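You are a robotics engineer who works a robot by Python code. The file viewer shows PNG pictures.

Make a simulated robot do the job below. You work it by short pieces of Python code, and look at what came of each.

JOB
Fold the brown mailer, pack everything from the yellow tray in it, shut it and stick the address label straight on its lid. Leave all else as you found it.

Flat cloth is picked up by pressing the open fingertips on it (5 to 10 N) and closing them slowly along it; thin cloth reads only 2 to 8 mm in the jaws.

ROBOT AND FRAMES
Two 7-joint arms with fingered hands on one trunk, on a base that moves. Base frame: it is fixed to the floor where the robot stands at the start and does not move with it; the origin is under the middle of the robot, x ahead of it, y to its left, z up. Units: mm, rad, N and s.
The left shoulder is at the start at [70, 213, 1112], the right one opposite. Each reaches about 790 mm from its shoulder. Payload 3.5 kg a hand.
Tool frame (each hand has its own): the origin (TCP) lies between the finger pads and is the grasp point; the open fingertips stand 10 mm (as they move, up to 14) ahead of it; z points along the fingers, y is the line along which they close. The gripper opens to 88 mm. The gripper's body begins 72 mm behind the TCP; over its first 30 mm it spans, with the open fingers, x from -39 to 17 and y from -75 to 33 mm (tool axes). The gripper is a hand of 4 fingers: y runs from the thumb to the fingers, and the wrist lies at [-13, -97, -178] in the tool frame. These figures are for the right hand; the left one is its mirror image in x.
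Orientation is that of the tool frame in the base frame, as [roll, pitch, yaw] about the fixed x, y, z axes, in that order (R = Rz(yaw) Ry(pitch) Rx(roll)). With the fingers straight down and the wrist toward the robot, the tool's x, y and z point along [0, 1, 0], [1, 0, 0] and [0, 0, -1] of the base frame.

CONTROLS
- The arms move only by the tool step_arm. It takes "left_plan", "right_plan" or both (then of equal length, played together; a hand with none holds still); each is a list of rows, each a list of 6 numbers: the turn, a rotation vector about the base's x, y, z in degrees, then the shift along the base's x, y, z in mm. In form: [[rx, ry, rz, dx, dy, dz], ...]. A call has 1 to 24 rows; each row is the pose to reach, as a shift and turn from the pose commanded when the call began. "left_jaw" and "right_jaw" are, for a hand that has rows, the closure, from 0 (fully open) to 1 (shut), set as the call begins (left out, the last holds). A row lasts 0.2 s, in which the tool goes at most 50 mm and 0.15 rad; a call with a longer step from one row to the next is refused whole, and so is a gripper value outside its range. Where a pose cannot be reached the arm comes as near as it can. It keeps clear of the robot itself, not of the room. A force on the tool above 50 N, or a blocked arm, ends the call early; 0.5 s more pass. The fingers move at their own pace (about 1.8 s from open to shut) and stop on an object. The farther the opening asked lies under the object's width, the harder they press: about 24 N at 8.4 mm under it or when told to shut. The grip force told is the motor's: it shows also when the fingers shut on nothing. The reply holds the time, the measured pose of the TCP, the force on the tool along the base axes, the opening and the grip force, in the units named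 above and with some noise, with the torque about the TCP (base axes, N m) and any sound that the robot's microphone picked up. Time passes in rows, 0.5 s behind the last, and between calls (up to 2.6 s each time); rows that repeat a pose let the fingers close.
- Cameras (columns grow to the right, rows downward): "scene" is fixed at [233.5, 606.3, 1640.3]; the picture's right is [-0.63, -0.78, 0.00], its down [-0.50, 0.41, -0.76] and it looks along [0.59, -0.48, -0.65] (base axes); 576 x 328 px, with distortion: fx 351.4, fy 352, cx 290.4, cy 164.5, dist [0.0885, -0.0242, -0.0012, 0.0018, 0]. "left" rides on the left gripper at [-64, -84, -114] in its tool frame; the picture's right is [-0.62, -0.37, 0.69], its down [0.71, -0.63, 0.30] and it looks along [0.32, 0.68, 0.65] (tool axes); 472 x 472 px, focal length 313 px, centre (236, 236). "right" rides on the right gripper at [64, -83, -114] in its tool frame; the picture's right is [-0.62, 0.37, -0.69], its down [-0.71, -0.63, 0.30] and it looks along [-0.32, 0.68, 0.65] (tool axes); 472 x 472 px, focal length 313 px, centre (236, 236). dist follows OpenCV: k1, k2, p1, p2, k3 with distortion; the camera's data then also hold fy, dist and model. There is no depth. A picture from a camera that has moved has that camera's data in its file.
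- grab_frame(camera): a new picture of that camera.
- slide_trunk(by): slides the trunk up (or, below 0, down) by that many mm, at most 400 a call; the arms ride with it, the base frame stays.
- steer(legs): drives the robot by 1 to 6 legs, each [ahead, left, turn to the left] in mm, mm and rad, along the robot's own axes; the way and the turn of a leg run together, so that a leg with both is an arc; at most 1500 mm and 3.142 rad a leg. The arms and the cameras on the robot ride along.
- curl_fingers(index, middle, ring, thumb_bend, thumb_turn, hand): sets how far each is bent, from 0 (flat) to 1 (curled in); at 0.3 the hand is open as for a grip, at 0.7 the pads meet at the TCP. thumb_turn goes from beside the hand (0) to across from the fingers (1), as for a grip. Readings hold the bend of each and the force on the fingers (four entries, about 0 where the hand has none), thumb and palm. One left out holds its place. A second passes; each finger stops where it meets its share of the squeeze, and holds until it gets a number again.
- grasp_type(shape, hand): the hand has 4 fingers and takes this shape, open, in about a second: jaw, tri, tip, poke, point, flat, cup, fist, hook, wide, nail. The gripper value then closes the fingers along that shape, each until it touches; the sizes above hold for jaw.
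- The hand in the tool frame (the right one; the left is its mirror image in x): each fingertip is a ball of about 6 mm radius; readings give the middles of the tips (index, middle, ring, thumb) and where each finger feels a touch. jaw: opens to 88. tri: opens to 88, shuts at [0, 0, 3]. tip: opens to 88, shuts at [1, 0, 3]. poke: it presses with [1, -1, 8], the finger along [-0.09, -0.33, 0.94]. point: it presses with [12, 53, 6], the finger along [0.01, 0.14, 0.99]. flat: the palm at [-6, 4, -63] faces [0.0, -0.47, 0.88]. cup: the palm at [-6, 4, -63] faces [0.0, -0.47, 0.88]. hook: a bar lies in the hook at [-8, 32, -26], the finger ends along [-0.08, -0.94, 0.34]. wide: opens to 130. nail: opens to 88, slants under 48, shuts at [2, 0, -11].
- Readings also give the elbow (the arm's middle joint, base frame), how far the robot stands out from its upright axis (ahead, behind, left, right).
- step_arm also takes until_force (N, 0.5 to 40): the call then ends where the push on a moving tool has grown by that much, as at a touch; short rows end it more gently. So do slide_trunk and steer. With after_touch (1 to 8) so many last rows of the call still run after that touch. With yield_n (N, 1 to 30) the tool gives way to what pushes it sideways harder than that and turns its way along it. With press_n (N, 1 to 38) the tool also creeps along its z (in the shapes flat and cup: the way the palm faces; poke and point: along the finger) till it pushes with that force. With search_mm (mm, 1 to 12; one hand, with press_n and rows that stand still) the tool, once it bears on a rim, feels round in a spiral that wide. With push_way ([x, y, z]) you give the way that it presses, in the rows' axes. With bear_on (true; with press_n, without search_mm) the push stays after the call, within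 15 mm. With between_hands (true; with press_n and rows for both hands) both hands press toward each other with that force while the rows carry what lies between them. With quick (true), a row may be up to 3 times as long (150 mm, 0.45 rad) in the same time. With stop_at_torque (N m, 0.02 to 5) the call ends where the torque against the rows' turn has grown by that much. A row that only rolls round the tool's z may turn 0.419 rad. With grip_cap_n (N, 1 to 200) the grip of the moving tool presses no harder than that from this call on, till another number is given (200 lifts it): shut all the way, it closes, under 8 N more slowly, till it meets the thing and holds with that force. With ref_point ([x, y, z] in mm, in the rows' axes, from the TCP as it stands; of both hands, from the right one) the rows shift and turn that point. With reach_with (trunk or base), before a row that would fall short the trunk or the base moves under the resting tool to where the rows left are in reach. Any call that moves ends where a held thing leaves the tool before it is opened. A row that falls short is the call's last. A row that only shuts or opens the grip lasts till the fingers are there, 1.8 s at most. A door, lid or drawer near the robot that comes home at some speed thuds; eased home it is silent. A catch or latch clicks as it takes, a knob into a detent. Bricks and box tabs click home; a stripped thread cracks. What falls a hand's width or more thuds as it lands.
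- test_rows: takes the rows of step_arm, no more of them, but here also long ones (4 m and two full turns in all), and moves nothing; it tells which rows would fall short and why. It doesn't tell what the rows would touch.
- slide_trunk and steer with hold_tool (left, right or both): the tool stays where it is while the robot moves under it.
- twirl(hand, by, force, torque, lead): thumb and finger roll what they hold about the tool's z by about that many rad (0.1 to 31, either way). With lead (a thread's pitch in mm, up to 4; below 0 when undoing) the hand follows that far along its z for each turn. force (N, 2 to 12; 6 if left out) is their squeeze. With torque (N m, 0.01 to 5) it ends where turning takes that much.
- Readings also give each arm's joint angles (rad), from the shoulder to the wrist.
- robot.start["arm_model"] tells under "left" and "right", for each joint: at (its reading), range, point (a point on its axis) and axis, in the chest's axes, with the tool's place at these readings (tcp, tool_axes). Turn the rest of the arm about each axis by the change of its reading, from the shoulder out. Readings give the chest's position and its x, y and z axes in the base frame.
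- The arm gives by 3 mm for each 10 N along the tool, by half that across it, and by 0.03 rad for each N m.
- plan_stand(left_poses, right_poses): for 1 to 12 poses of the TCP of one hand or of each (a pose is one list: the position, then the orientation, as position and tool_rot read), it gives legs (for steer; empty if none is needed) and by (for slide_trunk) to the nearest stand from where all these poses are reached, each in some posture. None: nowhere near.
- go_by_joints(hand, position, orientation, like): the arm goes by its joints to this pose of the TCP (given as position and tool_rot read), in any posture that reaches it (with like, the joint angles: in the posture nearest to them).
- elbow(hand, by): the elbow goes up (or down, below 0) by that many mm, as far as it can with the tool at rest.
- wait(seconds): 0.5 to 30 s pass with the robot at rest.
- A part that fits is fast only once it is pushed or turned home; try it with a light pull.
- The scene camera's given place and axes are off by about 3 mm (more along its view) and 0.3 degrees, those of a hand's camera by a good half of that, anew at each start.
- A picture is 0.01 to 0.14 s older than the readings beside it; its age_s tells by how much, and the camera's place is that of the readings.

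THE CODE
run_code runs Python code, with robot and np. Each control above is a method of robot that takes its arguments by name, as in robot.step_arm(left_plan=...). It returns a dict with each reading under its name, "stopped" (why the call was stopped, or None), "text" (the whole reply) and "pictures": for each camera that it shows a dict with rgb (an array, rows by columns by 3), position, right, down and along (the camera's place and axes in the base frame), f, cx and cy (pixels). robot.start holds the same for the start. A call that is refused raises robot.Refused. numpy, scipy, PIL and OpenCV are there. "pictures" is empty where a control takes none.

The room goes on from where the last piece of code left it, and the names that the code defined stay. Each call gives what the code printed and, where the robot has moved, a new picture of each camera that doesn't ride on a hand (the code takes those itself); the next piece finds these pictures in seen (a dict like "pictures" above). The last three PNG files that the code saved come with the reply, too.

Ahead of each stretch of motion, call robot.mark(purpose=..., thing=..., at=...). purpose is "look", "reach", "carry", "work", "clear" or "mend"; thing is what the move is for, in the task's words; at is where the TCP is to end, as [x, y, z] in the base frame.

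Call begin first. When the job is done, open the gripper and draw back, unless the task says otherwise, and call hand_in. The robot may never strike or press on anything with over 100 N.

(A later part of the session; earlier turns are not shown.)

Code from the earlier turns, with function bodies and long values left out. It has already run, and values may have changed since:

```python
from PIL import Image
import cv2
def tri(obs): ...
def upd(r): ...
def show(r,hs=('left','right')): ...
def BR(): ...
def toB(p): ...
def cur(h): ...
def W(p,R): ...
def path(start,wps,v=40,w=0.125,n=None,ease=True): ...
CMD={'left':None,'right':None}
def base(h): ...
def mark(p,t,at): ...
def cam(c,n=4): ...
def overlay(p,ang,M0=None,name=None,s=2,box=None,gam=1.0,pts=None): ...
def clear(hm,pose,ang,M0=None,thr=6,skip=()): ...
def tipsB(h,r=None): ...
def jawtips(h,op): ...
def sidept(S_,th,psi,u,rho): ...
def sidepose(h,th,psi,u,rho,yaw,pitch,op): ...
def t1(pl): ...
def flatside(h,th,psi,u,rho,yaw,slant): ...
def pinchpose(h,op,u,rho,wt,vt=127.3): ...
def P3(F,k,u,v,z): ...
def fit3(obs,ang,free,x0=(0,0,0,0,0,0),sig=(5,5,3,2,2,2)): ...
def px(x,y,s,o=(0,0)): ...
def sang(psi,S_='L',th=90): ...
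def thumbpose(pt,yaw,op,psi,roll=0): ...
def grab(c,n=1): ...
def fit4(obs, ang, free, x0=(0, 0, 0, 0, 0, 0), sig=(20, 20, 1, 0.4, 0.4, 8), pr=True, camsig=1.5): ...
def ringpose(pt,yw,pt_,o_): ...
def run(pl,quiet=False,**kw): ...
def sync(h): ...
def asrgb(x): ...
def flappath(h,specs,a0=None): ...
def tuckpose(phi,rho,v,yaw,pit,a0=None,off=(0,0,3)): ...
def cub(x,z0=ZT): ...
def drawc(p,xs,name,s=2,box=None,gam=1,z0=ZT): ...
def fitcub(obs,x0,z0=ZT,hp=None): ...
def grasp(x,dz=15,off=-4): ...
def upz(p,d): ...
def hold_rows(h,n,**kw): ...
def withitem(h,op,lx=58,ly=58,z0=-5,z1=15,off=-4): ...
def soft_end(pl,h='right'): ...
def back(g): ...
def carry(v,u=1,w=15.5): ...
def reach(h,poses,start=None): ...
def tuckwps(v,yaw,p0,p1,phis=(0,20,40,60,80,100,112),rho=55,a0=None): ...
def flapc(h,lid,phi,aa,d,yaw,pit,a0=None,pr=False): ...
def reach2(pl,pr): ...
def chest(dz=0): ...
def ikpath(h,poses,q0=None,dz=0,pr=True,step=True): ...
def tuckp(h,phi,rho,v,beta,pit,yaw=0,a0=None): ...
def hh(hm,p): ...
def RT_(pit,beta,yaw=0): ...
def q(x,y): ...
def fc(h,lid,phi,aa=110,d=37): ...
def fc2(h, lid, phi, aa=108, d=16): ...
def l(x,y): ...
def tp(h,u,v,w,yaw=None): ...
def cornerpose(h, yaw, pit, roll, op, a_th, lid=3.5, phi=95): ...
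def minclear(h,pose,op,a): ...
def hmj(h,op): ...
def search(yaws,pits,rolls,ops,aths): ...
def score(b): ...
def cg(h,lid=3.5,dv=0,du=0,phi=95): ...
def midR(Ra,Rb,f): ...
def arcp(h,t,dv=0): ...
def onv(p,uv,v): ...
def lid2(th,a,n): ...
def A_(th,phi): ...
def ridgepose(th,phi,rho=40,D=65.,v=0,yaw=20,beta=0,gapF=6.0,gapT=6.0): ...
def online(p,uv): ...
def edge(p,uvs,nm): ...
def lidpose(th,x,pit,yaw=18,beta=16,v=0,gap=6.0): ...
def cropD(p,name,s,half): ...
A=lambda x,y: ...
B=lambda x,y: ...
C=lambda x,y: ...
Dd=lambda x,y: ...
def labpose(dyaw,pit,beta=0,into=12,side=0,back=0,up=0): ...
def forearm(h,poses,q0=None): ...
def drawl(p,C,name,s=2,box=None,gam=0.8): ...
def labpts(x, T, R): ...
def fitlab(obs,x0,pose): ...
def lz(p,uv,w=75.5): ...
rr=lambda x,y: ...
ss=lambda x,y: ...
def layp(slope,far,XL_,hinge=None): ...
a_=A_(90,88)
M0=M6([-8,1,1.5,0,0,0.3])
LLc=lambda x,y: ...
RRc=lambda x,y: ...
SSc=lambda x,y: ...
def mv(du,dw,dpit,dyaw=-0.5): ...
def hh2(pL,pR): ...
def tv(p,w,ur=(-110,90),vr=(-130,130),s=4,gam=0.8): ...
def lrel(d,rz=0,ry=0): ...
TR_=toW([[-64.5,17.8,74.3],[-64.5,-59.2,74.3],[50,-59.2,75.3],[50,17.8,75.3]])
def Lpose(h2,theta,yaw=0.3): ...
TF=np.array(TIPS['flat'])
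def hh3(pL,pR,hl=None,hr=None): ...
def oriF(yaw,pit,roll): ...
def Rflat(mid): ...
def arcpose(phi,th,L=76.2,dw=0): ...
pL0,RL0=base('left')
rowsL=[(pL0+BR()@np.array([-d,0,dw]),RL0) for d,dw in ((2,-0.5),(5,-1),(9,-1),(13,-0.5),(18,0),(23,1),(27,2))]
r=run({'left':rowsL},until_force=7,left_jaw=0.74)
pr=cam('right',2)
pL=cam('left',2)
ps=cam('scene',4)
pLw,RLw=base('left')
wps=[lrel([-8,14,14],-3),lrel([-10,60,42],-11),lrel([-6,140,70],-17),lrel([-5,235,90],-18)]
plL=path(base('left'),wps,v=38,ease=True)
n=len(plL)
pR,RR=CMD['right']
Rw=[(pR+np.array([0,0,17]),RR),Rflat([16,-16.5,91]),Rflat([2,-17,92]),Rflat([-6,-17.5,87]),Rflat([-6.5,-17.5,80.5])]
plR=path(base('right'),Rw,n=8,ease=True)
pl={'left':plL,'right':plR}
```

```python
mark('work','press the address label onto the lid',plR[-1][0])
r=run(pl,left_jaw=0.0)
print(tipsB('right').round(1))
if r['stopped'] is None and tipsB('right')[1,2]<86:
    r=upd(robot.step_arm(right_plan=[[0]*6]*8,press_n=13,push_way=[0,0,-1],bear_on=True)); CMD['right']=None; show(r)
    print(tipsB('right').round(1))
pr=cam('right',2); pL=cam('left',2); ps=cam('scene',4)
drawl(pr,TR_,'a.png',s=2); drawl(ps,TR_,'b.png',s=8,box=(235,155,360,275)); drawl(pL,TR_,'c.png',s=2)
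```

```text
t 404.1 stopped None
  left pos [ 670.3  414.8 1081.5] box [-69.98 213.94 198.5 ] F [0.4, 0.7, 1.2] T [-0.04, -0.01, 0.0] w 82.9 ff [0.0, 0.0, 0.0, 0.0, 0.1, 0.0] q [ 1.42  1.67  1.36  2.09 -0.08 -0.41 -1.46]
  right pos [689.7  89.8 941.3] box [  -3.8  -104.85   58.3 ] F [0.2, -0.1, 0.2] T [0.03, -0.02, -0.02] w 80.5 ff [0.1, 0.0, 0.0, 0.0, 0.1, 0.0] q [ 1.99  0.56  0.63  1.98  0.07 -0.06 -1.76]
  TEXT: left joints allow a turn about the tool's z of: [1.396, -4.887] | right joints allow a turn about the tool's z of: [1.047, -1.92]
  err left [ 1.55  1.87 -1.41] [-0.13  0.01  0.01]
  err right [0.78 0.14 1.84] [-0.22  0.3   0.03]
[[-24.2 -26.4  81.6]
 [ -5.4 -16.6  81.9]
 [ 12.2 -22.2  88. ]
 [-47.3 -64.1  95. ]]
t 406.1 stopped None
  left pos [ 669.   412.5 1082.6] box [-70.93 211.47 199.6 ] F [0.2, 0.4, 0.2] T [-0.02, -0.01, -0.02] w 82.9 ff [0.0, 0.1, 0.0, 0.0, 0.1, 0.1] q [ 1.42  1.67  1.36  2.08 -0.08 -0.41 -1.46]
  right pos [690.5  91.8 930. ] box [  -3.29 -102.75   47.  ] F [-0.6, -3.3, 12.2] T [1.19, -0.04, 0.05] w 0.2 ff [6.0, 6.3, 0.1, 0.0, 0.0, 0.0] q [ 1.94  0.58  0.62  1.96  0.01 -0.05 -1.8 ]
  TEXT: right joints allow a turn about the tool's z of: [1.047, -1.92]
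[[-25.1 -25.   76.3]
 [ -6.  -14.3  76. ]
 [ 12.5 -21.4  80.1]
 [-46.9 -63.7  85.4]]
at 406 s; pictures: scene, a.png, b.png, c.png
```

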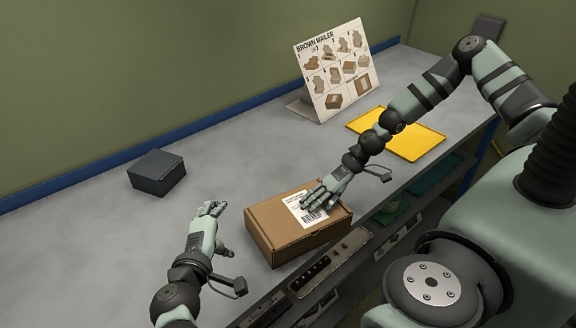

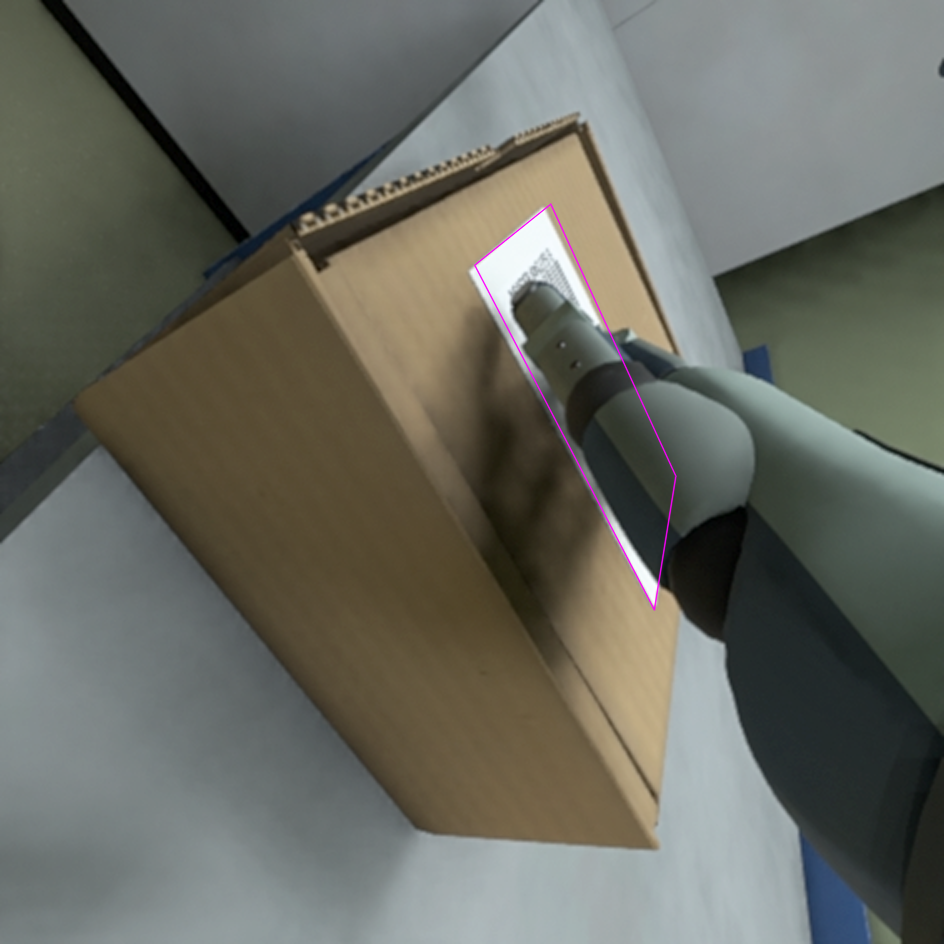

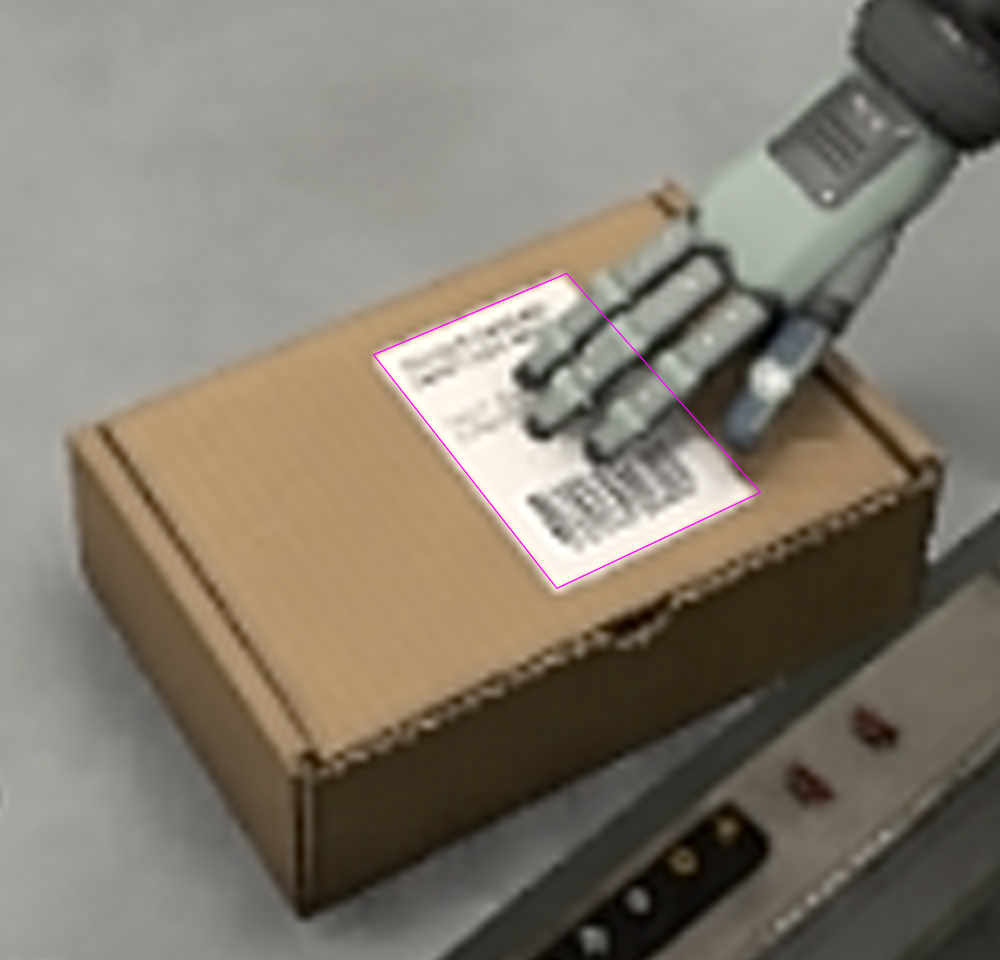

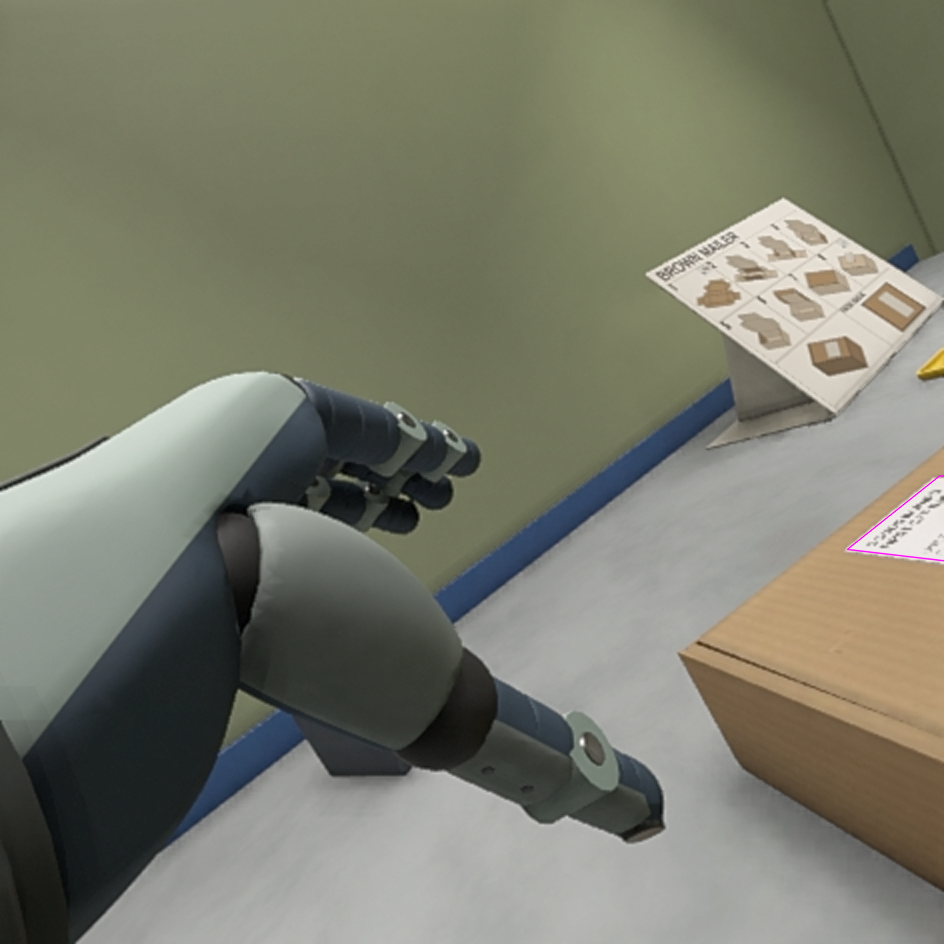

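```python
sync('right'); pR,RR=CMD['right']
Rw=[(pR+np.array([0,0,18]),RR),Rflat([-12,-17.5,90]),Rflat([-28,-18,90.5]),Rflat([-36,-18,85]),Rflat([-36.5,-18,78.5])]
plR=path(base('right'),Rw,n=7,ease=True)
print([toB(p+R@TF[1]).round(0).tolist() for p,R in plR]); print(t1({'right':plR}))
mark('work','press the address label onto the lid',plR[-1][0])
r=run({'right':plR})
print(tipsB('right').round(1))
if r['stopped'] is None and tipsB('right')[1,2]<86:
    r=upd(robot.step_arm(right_plan=[[0]*6]*9,press_n=13,push_way=[0,0,-1],bear_on=True)); CMD['right']=None; show(r)
    print(tipsB('right').round(1))
pr=cam('right',2); pL=cam('left',2); ps=cam('scene',4)
drawl(pr,TR_,'a.png',s=2); drawl(ps,TR_,'b.png',s=8,box=(235,155,360,275))
```

```text
sync right meas-cmd [0.8 2.9 7.2]
[[-6.0, -18.0, 69.0], [-6.0, -18.0, 80.0], [-10.0, -18.0, 89.0], [-20.0, -18.0, 90.0], [-30.0, -18.0, 90.0], [-36.0, -18.0, 83.0], [-37.0, -18.0, 78.0]]
(7, 'every row is in reach')
t 408.8 stopped None
  left pos [ 669.5  414.  1081.1] box [-70.66 213.03 198.1 ] F [-0.1, -0.5, 0.3] T [-0.02, -0.01, -0.03] w 82.9 ff [0.0, 0.1, 0.0, 0.0, 0.0, 0.1] q [ 1.42  1.67  1.36  2.08 -0.08 -0.41 -1.46]
  right pos [660.1  93.6 938.9] box [ -33.63 -105.36   55.9 ] F [-0.2, 0.1, 0.8] T [0.03, -0.04, -0.01] w 0.2 ff [0.6, 0.0, 0.0, 0.0, 0.0, 0.0] q [ 2.    0.57  0.61  2.09  0.06  0.04 -1.76]
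  TEXT: right joints allow a turn about the tool's z of: [0.873, -1.92]
  err right [0.94 0.12 1.44] [-0.11  0.3   0.22]
[[-52.7 -30.3  76.3]
 [-36.6 -17.4  78.5]
 [-17.9 -22.8  85.8]
 [-77.2 -64.8  92.7]]
t 411.1 stopped None
  left pos [ 669.6  413.2 1082.4] box [-70.44 212.25 199.4 ] F [0.2, -0.4, -0.3] T [-0.02, 0.0, 0.02] w 82.9 ff [0.0, 0.1, 0.0, 0.1, 0.0, 0.0] q [ 1.42  1.67  1.36  2.08 -0.08 -0.41 -1.46]
  right pos [660.6  95.  927.4] box [ -33.34 -103.91   44.4 ] F [-0.9, -2.8, 9.9] T [1.0, -0.09, 0.1] w 0.2 ff [2.4, 7.7, 0.4, 0.0, 0.0, 0.0] q [ 1.95  0.58  0.6   2.07  0.    0.05 -1.81]
  TEXT: right joints allow a turn about the tool's z of: [0.873, -1.92]
[[-56.8 -25.   74.8]
 [-36.1 -14.9  74.4]
 [-17.3 -22.4  76.9]
 [-77.1 -64.8  82.5]]
at 411 s; pictures: scene, a.png, b.png
```

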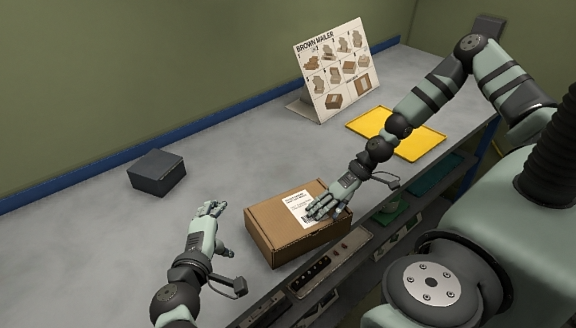

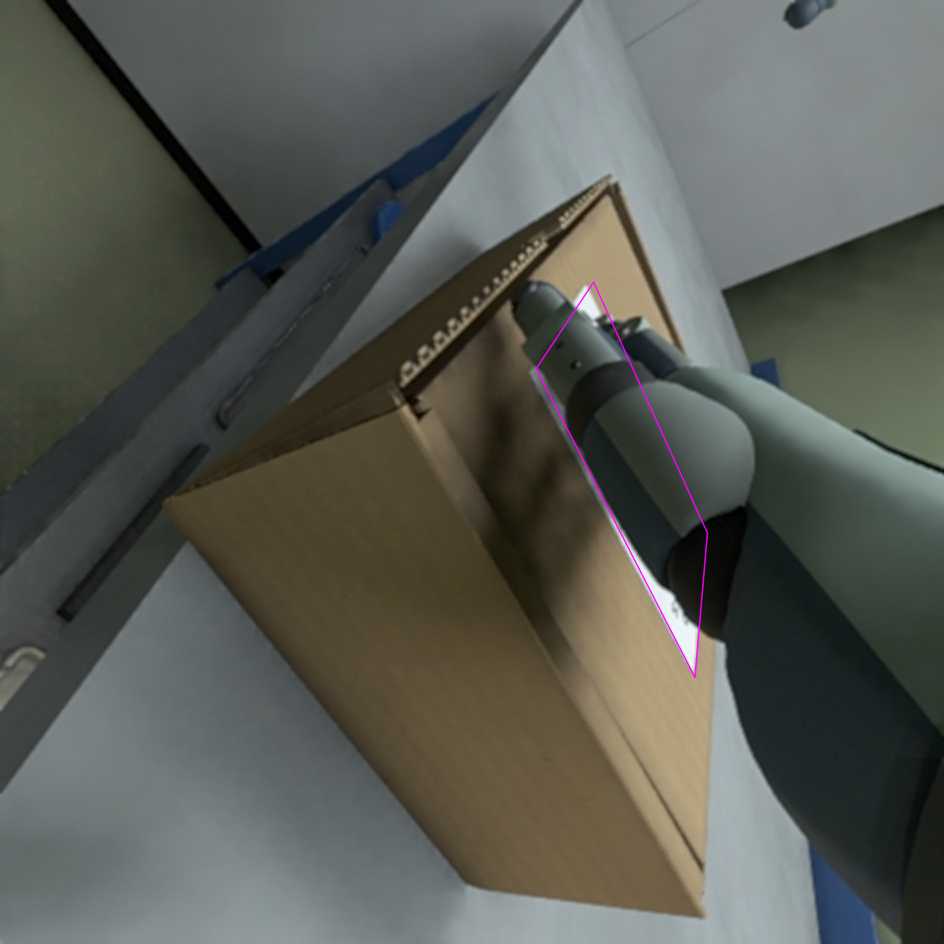

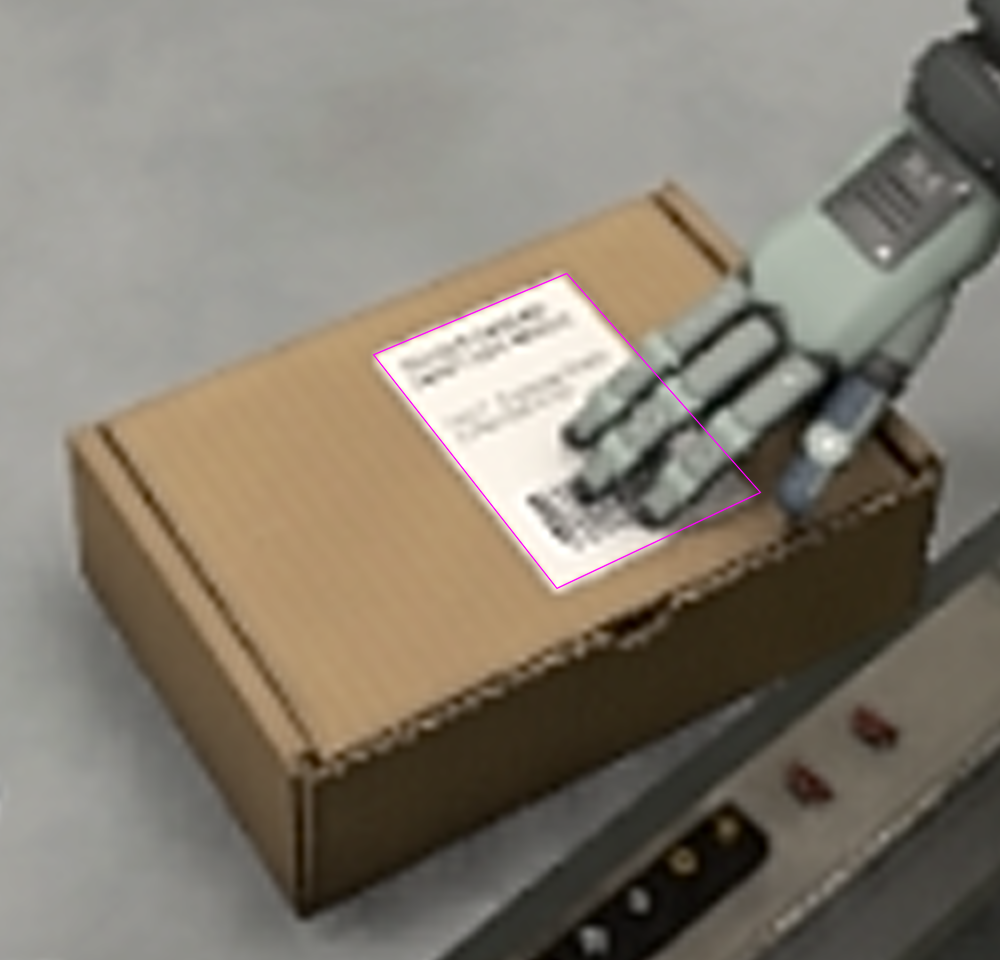

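```python
sync('right'); pR,RR=CMD['right']
Rend=W([25,-205,215],oriF(80,-6,-4))
Rw=[(pR+np.array([0,0,30]),RR),W([-20,-125,130],oriF(92,2,-8)),Rend]
plR=[(pR+np.array([0,0,8]),RR),(pR+np.array([0,0,22]),RR)]+path((pR+np.array([0,0,22]),RR),Rw,v=32,ease=True)
print([toB(p+R@TF[1]).round(0).tolist() for p,R in plR]); tt=t1({'right':plR}); print(tt)
if tt[1].startswith('every'):
    mark('clear','draw back from the mailer',Rend[0])
    r=run({'right':plR})
    pr=cam('right',8); pL=cam('left',8); ps=cam('scene',8)
    overlay(pr,None,None,'a.png',2,None,0.85); overlay(ps,None,None,'b.png',8,(235,155,360,275),0.85)
    im,us,vs=tv(pr,75.0,ur=(-110,90)); Image.fromarray(im).save('c.png')
```

```text
sync right meas-cmd [0.4 1.2 6. ]
[[-36.0, -18.0, 70.0], [-36.0, -18.0, 84.0], [-35.0, -18.0, 100.0], [-28.0, -25.0, 126.0], [-17.0, -36.0, 150.0], [-5.0, -50.0, 171.0], [9.0, -66.0, 190.0], [25.0, -86.0, 206.0], [42.0, -107.0, 218.0], [49.0, -118.0, 223.0]]
(10, 'every row is in reach')
t 413.6 stopped None
  left pos [ 670.3  414.4 1081.1] box [-69.92 213.54 198.1 ] F [0.1, 0.3, 0.3] T [0.02, 0.02, -0.01] w 82.9 ff [0.0, 0.0, 0.0, 0.0, 0.0, 0.0] q [ 1.42  1.67  1.36  2.08 -0.07 -0.41 -1.45]
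  right pos [ 703.8  -10.9 1098.6] box [  24.71 -202.45  215.6 ] F [0.3, -0.3, 0.0] T [0.02, 0.0, 0.01] w 80.7 ff [0.1, 0.1, 0.0, 0.0, 0.1, 0.1] q [ 2.58  0.71  0.55  2.03  0.43 -0.45 -1.41]
  TEXT: right joints allow a turn about the tool's z of: [2.967, -2.269]
  err right [-0.29  2.55  0.6 ] [ 0.13  0.37 -0.06]
at 414 s; pictures: scene, a.png, b.png, c.png
```

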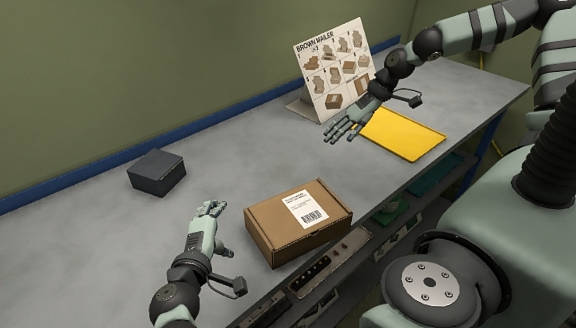

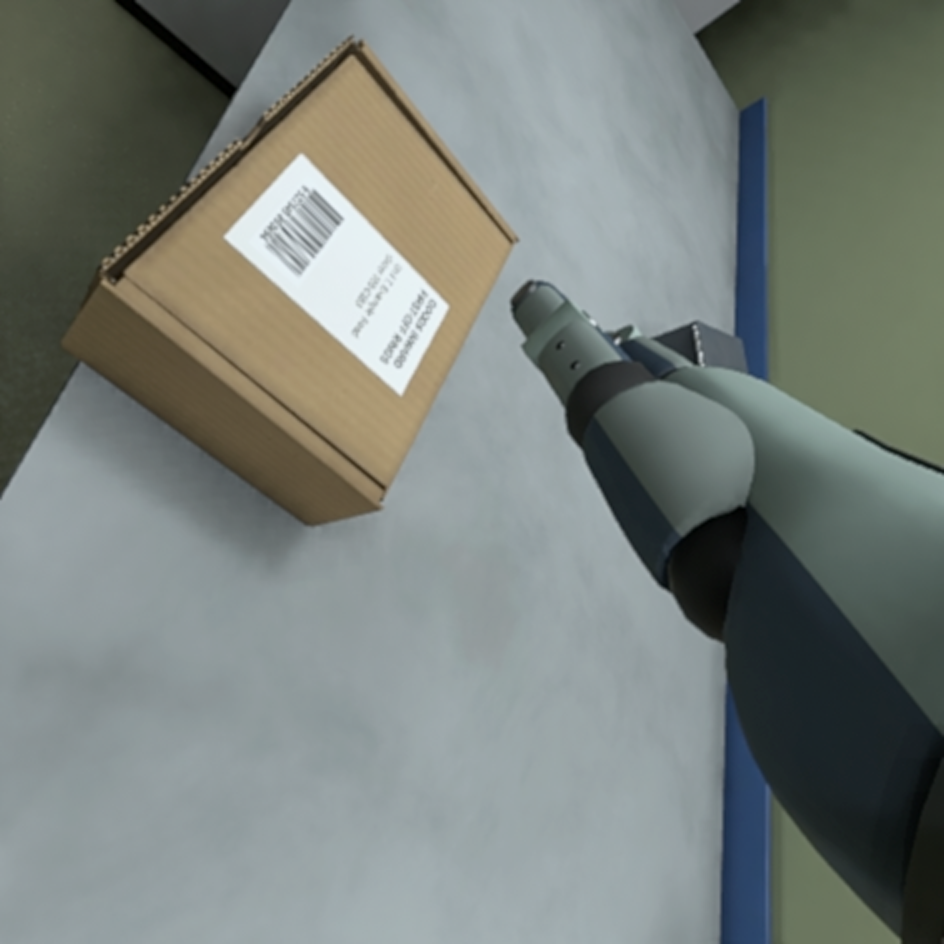

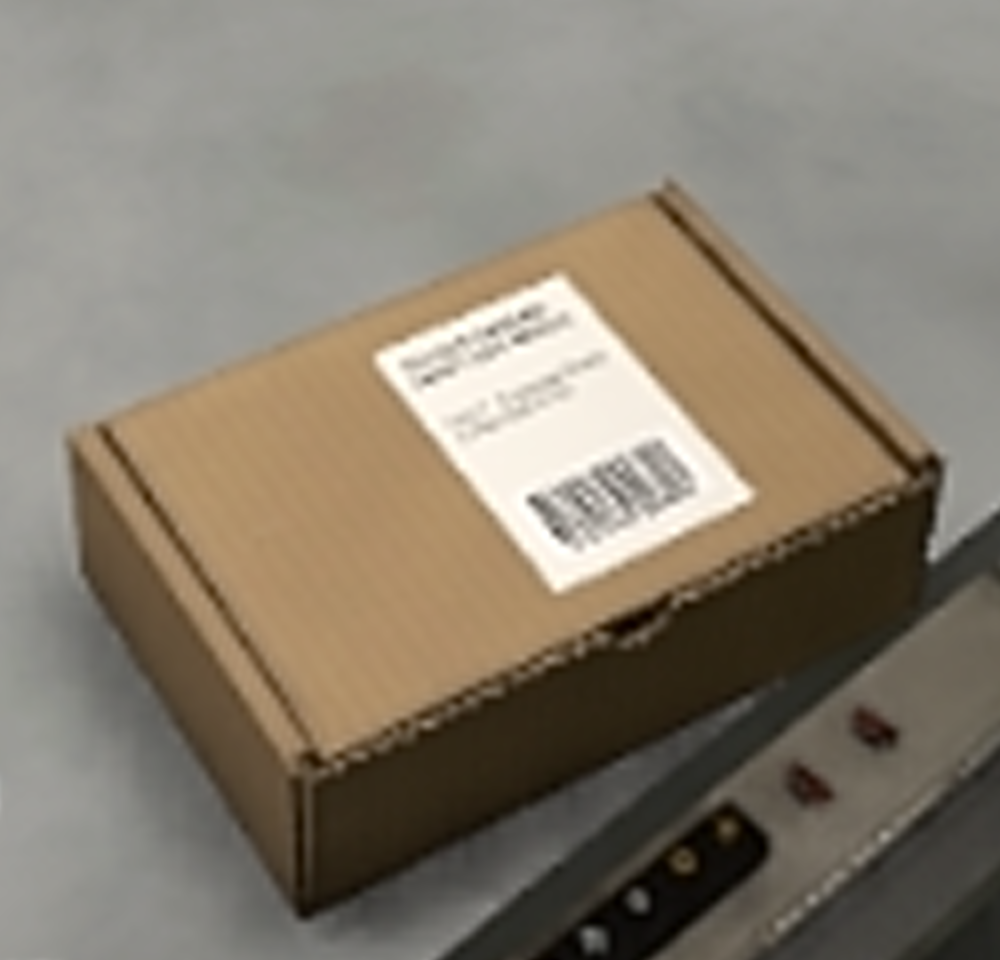

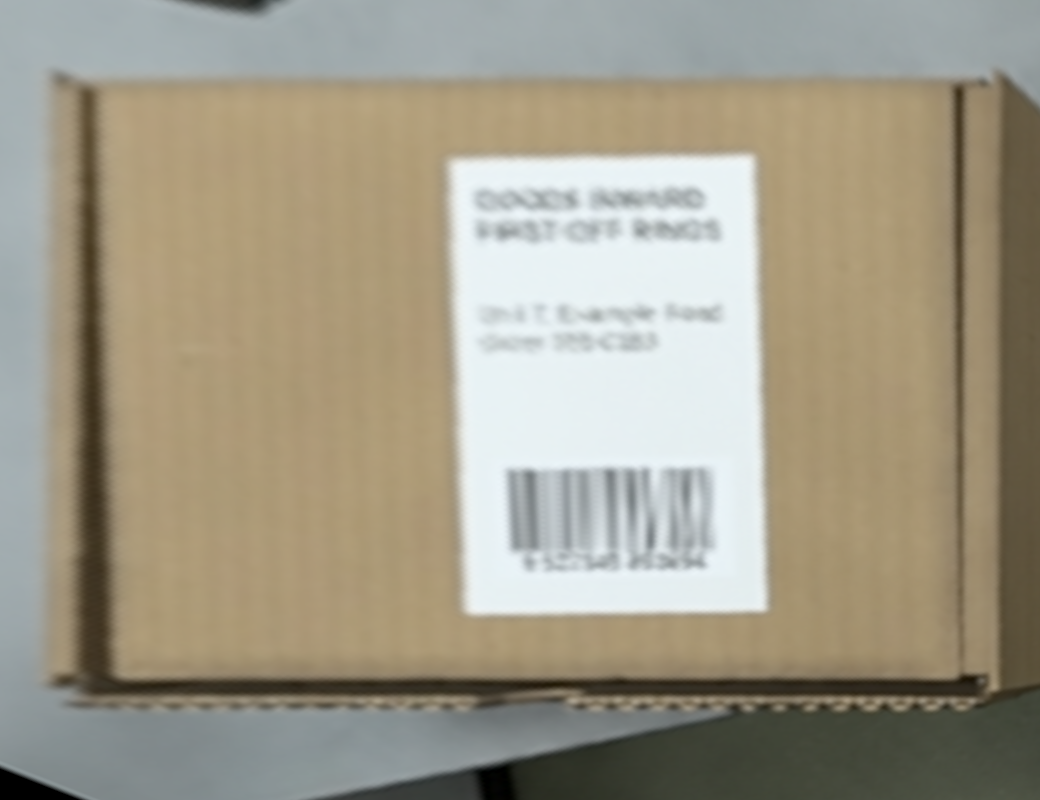

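```python
oS=(235,155)
cs={'FL':((448,305),(373,353)),'FR':((402,395),(562,272)),'NL':((302,154),(556,593)),'NR':((225,237),(755,493))}
X={k:toB(tri([(pr,l(*a)),(ps,px(*b,8,oS))])[0]) for k,(a,b) in cs.items()}
for k,v in X.items(): print(k,v.round(1))
lg=(X['FL']+X['FR']-X['NL']-X['NR'])/2; print('yaw of long axis',np.degrees(np.arctan2(lg[1],lg[0])),'slope',np.degrees(np.arctan2(lg[2],lg[0])))
p0s=robot.start['pictures']['scene']['rgb']
Image.fromarray(np.vstack([cv2.resize(np.asarray(p0s).astype(np.uint8),None,fx=2,fy=2,interpolation=cv2.INTER_CUBIC),cv2.resize(np.clip(ps['rgb'],0,255).astype(np.uint8),None,fx=2,fy=2,interpolation=cv2.INTER_CUBIC)])).save('a.png')
overlay(pr,None,None,'b.png',5,(20,10,270,270),0.85)
overlay(pL,None,None,'c.png',6,(320,200,472,460),0.85)
```

```text
FL [49.8 17.6 75.5]
FR [ 51.2 -58.1  75.7]
NL [-63.1  17.5  70.9]
NR [-62.3 -58.9  72.1]
yaw of long axis 0.23138593999771256 slope 2.0623383467975365
at 414 s; pictures: a.png, b.png, c.png
```

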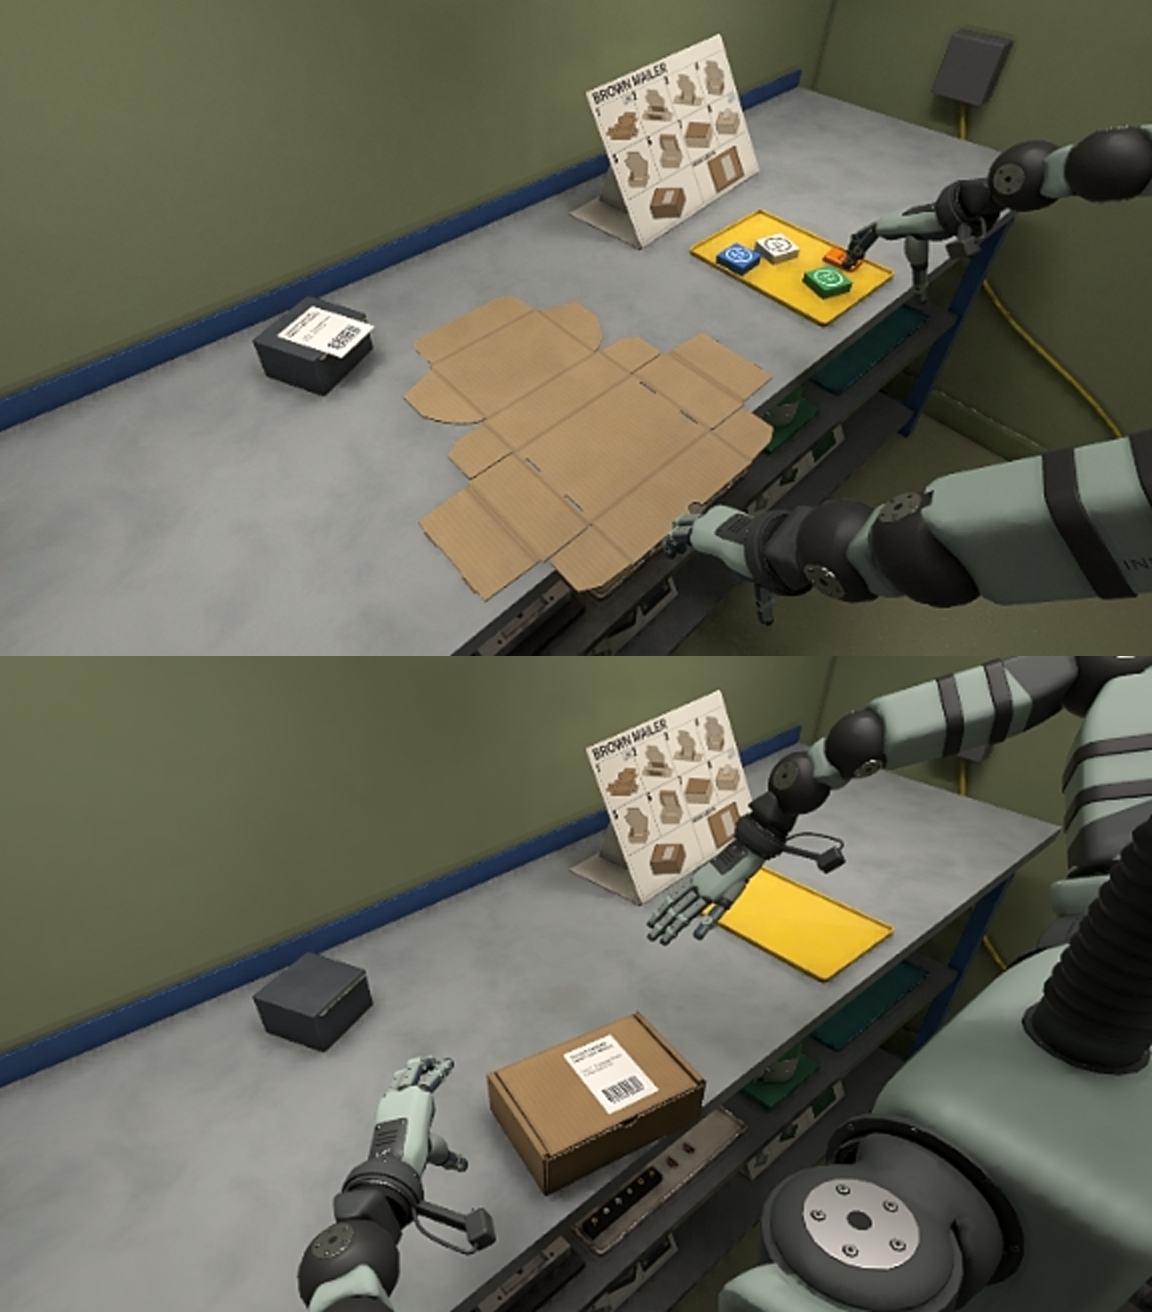

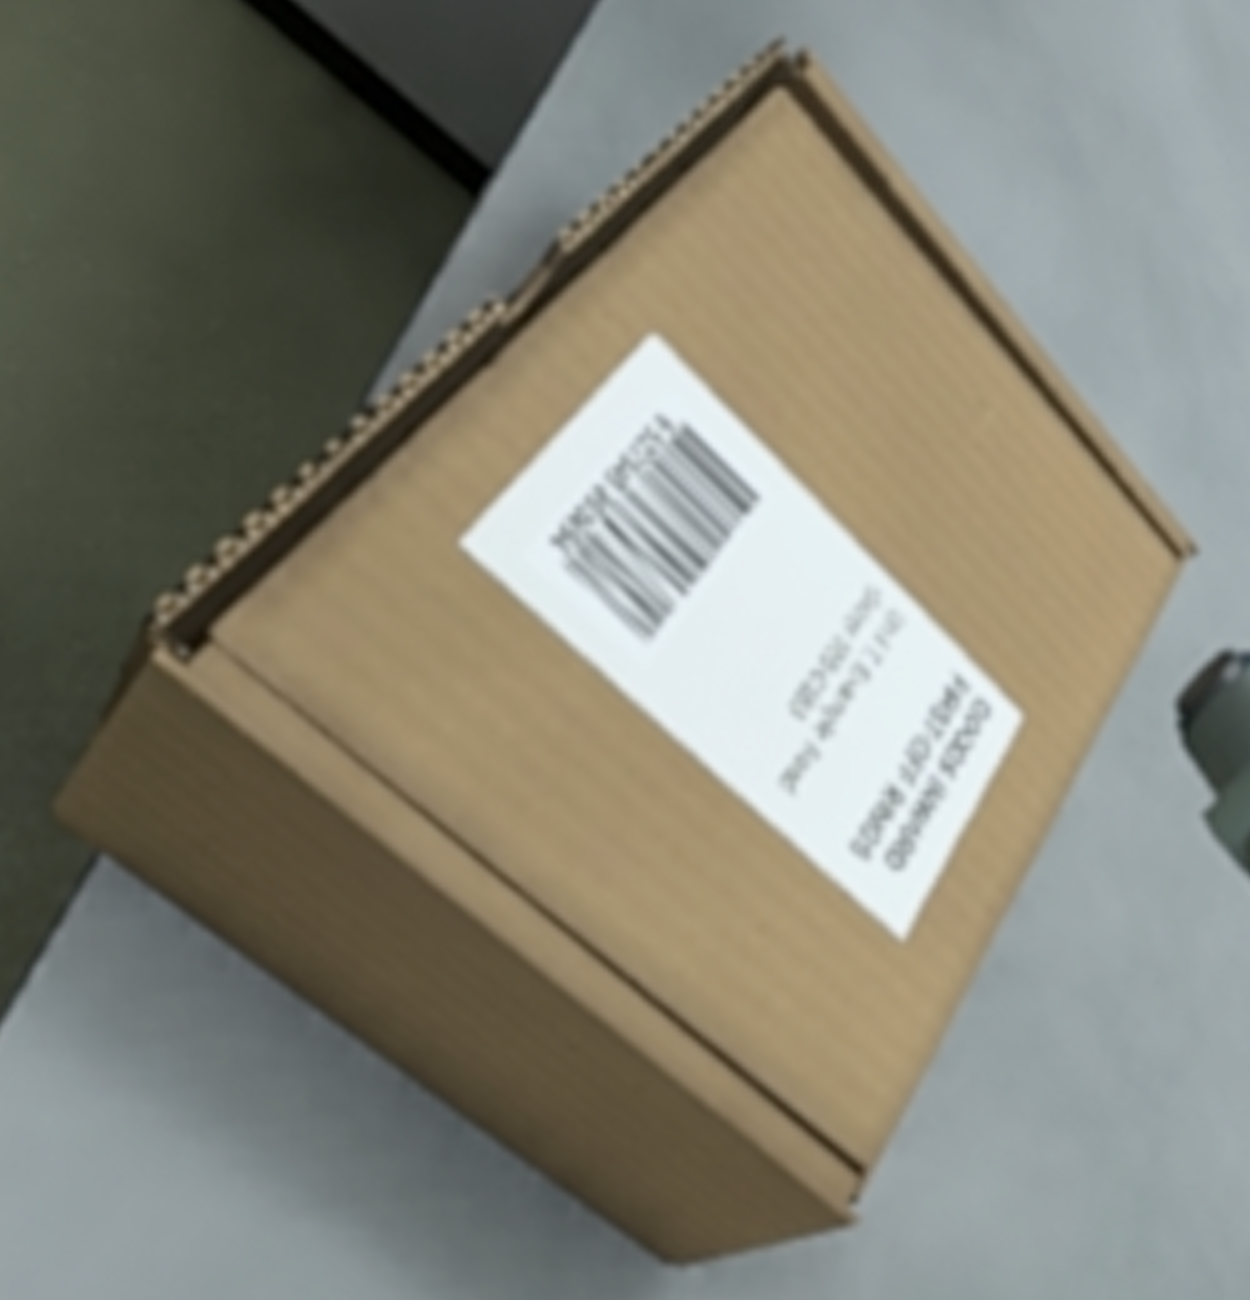

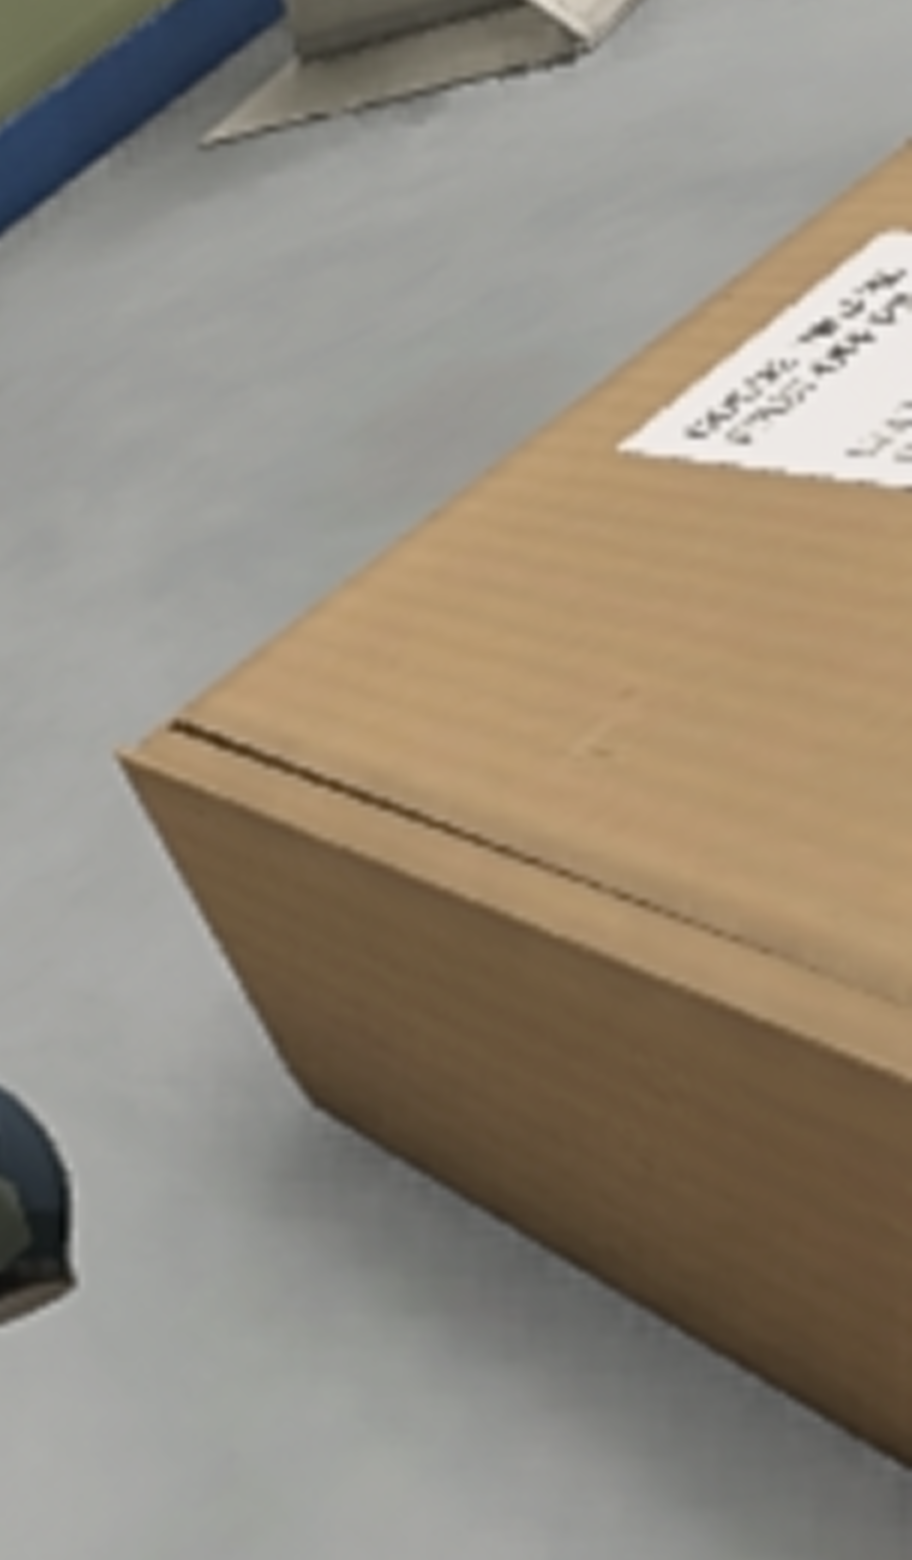

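```python
Rw=[Rflat([41,-42,140]),Rflat([39.5,-20,98]),Rflat([39,-19,80])]
plR=soft_end({'right':path(base('right'),Rw,v=32,ease=True)})['right']
print([toB(p+R@TF[1]).round(0).tolist() for p,R in plR]); tt=t1({'right':plR}); print(tt)
if tt[1].startswith('every'):
    mark('work','press the address label onto the lid',plR[-1][0])
    r=run({'right':plR}); print(tipsB('right').round(1))
    if r['stopped'] is None and tipsB('right')[1,2]<86:
        r=upd(robot.step_arm(right_plan=[[0]*6]*9,press_n=15,push_way=[0,0,-1],bear_on=True)); CMD['right']=None; show(r)
        print(tipsB('right').round(1))
    ps=cam('scene',4); drawl(ps,TR_,'b.png',s=8,box=(235,155,360,275))
```

```text
[[48.0, -108.0, 216.0], [46.0, -90.0, 202.0], [44.0, -73.0, 184.0], [42.0, -58.0, 164.0], [41.0, -43.0, 142.0], [40.0, -28.0, 119.0], [39.0, -20.0, 93.0], [39.0, -19.0, 83.0], [39.0, -19.0, 80.0]]
(9, 'every row is in reach')
t 415.6 stopped None
  left pos [ 670.   414.5 1081.1] box [-70.23 213.6  198.1 ] F [0.5, -0.1, -0.3] T [0.01, -0.01, 0.01] w 82.9 ff [0.0, 0.1, 0.1, 0.0, 0.0, 0.0] q [ 1.42  1.67  1.36  2.09 -0.07 -0.41 -1.46]
  right pos [733.9  83.1 938. ] box [  40.91 -105.08   55.  ] F [0.3, 0.6, 0.3] T [0.04, 0.0, -0.06] w 80.7 ff [0.0, 0.8, 0.0, 0.0, 0.1, 0.0] q [ 1.96  0.52  0.62  1.8   0.04 -0.2  -1.76]
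  TEXT: right joints allow a turn about the tool's z of: [5.236, -2.094]
  err right [-0.01  1.4  -0.96] [-0.29  0.19  0.14]
[[ 19.8 -28.5  78.8]
 [ 39.  -15.7  77.5]
 [ 56.5 -22.7  84.5]
 [ -2.7 -64.4  91.6]]
t 417.9 stopped None
  left pos [ 669.   414.5 1081.9] box [-71.22 213.45 198.9 ] F [-0.4, -0.5, 0.1] T [0.03, -0.03, 0.01] w 82.9 ff [0.0, 0.1, 0.1, 0.0, 0.0, 0.1] q [ 1.42  1.67  1.36  2.08 -0.08 -0.41 -1.46]
  right pos [735.5  84.1 930.8] box [  42.35 -103.86   47.8 ] F [-0.4, -3.1, 14.7] T [1.36, -0.08, 0.06] w 80.7 ff [5.3, 9.9, 0.1, 0.1, 0.1, 0.1] q [ 1.91  0.54  0.62  1.77 -0.02 -0.2  -1.79]
  TEXT: right joints allow a turn about the tool's z of: [5.236, -2.094]
[[ 19.8 -26.2  78. ]
 [ 39.1 -15.1  78.8]
 [ 57.6 -22.2  82.5]
 [ -1.5 -65.4  86.5]]
at 418 s; pictures: scene, b.png
```

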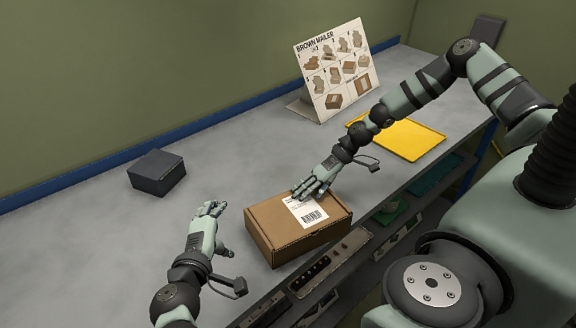

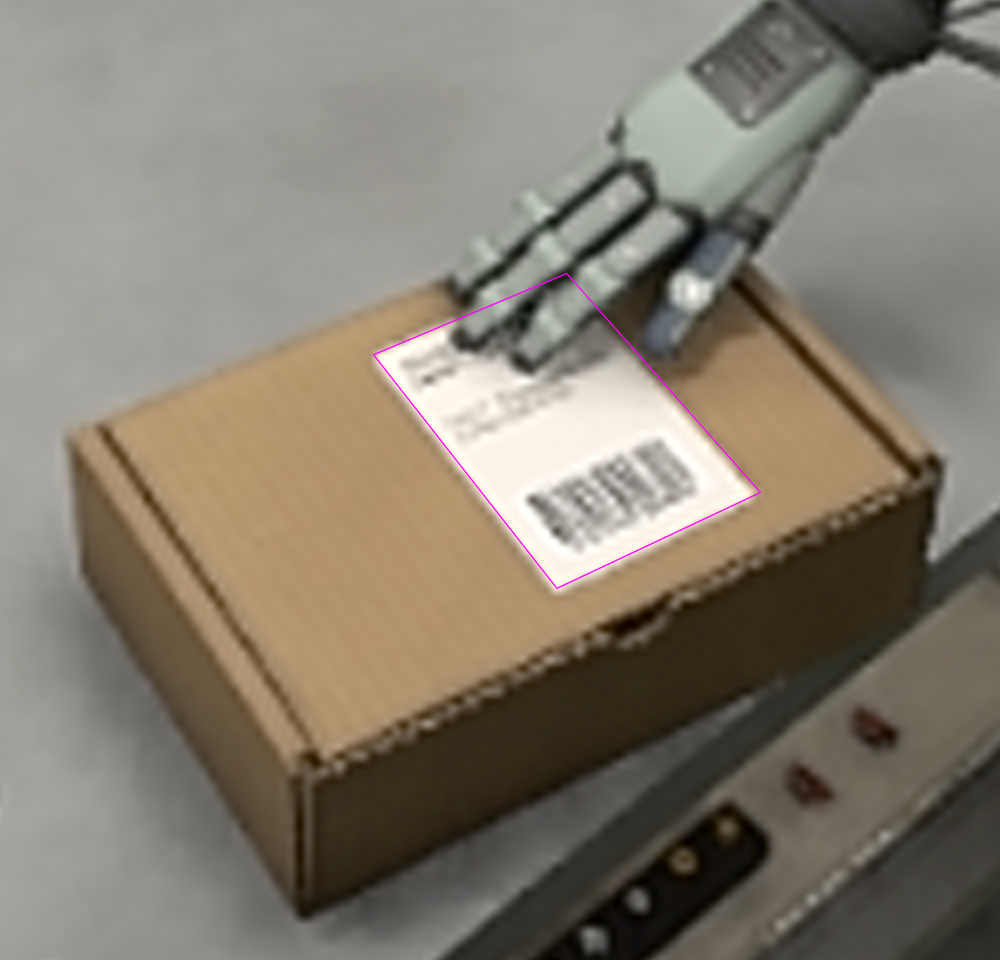

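```python
sync('right'); pR,RR=CMD['right']
Rend=W([15,-240,235],oriF(80,-6,-4))
up=(pR+np.array([0,0,24]),RR)
plR=[(pR+np.array([0,0,9]),RR),up]+path(up,[(pR+np.array([0,0,34]),RR),W([34,-135,135],oriF(91,1,-8)),Rend],v=36,ease=True)
tt=t1({'right':plR}); print(tt)
if tt[1].startswith('every'):
    mark('clear','draw back from the mailer',Rend[0])
    r=run({'right':plR})
    pr=cam('right',8); ps=cam('scene',8)
    overlay(pr,None,None,'a.png',2,None,0.85); drawl(ps,TR_,'b.png',s=8,box=(235,155,360,275))
    im,us,vs=tv(pr,74.0,ur=(-110,90)); Image.fromarray(im).save('c.png')
    print(tipsB('left').round(0),tipsB('right').round(0))
```

```text
sync right meas-cmd [1.1 1.9 9.4]
(10, 'every row is in reach')
t 420.4 stopped None
  left pos [ 669.9  413.7 1081.9] box [-70.22 212.79 198.9 ] F [-0.1, 0.7, 0.1] T [-0.02, 0.0, 0.02] w 82.9 ff [0.0, 0.0, 0.0, 0.0, 0.1, 0.0] q [ 1.42  1.67  1.36  2.08 -0.07 -0.41 -1.45]
  right pos [ 687.6  -47.3 1117.6] box [  13.95 -240.81  234.6 ] F [-0.5, 0.0, -0.2] T [0.03, -0.05, 0.01] w 80.7 ff [0.0, 0.1, 0.1, 0.0, 0.0, 0.0] q [ 2.73  0.8   0.46  2.08  0.49 -0.52 -1.48]
  TEXT: right joints allow a turn about the tool's z of: [3.491, -2.269]
  err right [-1.05 -0.81 -0.4 ] [ 0.02  0.22 -0.06]
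[[ -36.  199.  232.]
 [ -26.  209.  225.]
 [ -22.  221.  222.]
 [-108.  222.  166.]] [[  18. -158.  247.]
 [  38. -154.  242.]
 [  55. -162.  247.]
 [ -13. -183.  266.]]
at 420 s; pictures: scene, a.png, b.png, c.png
```

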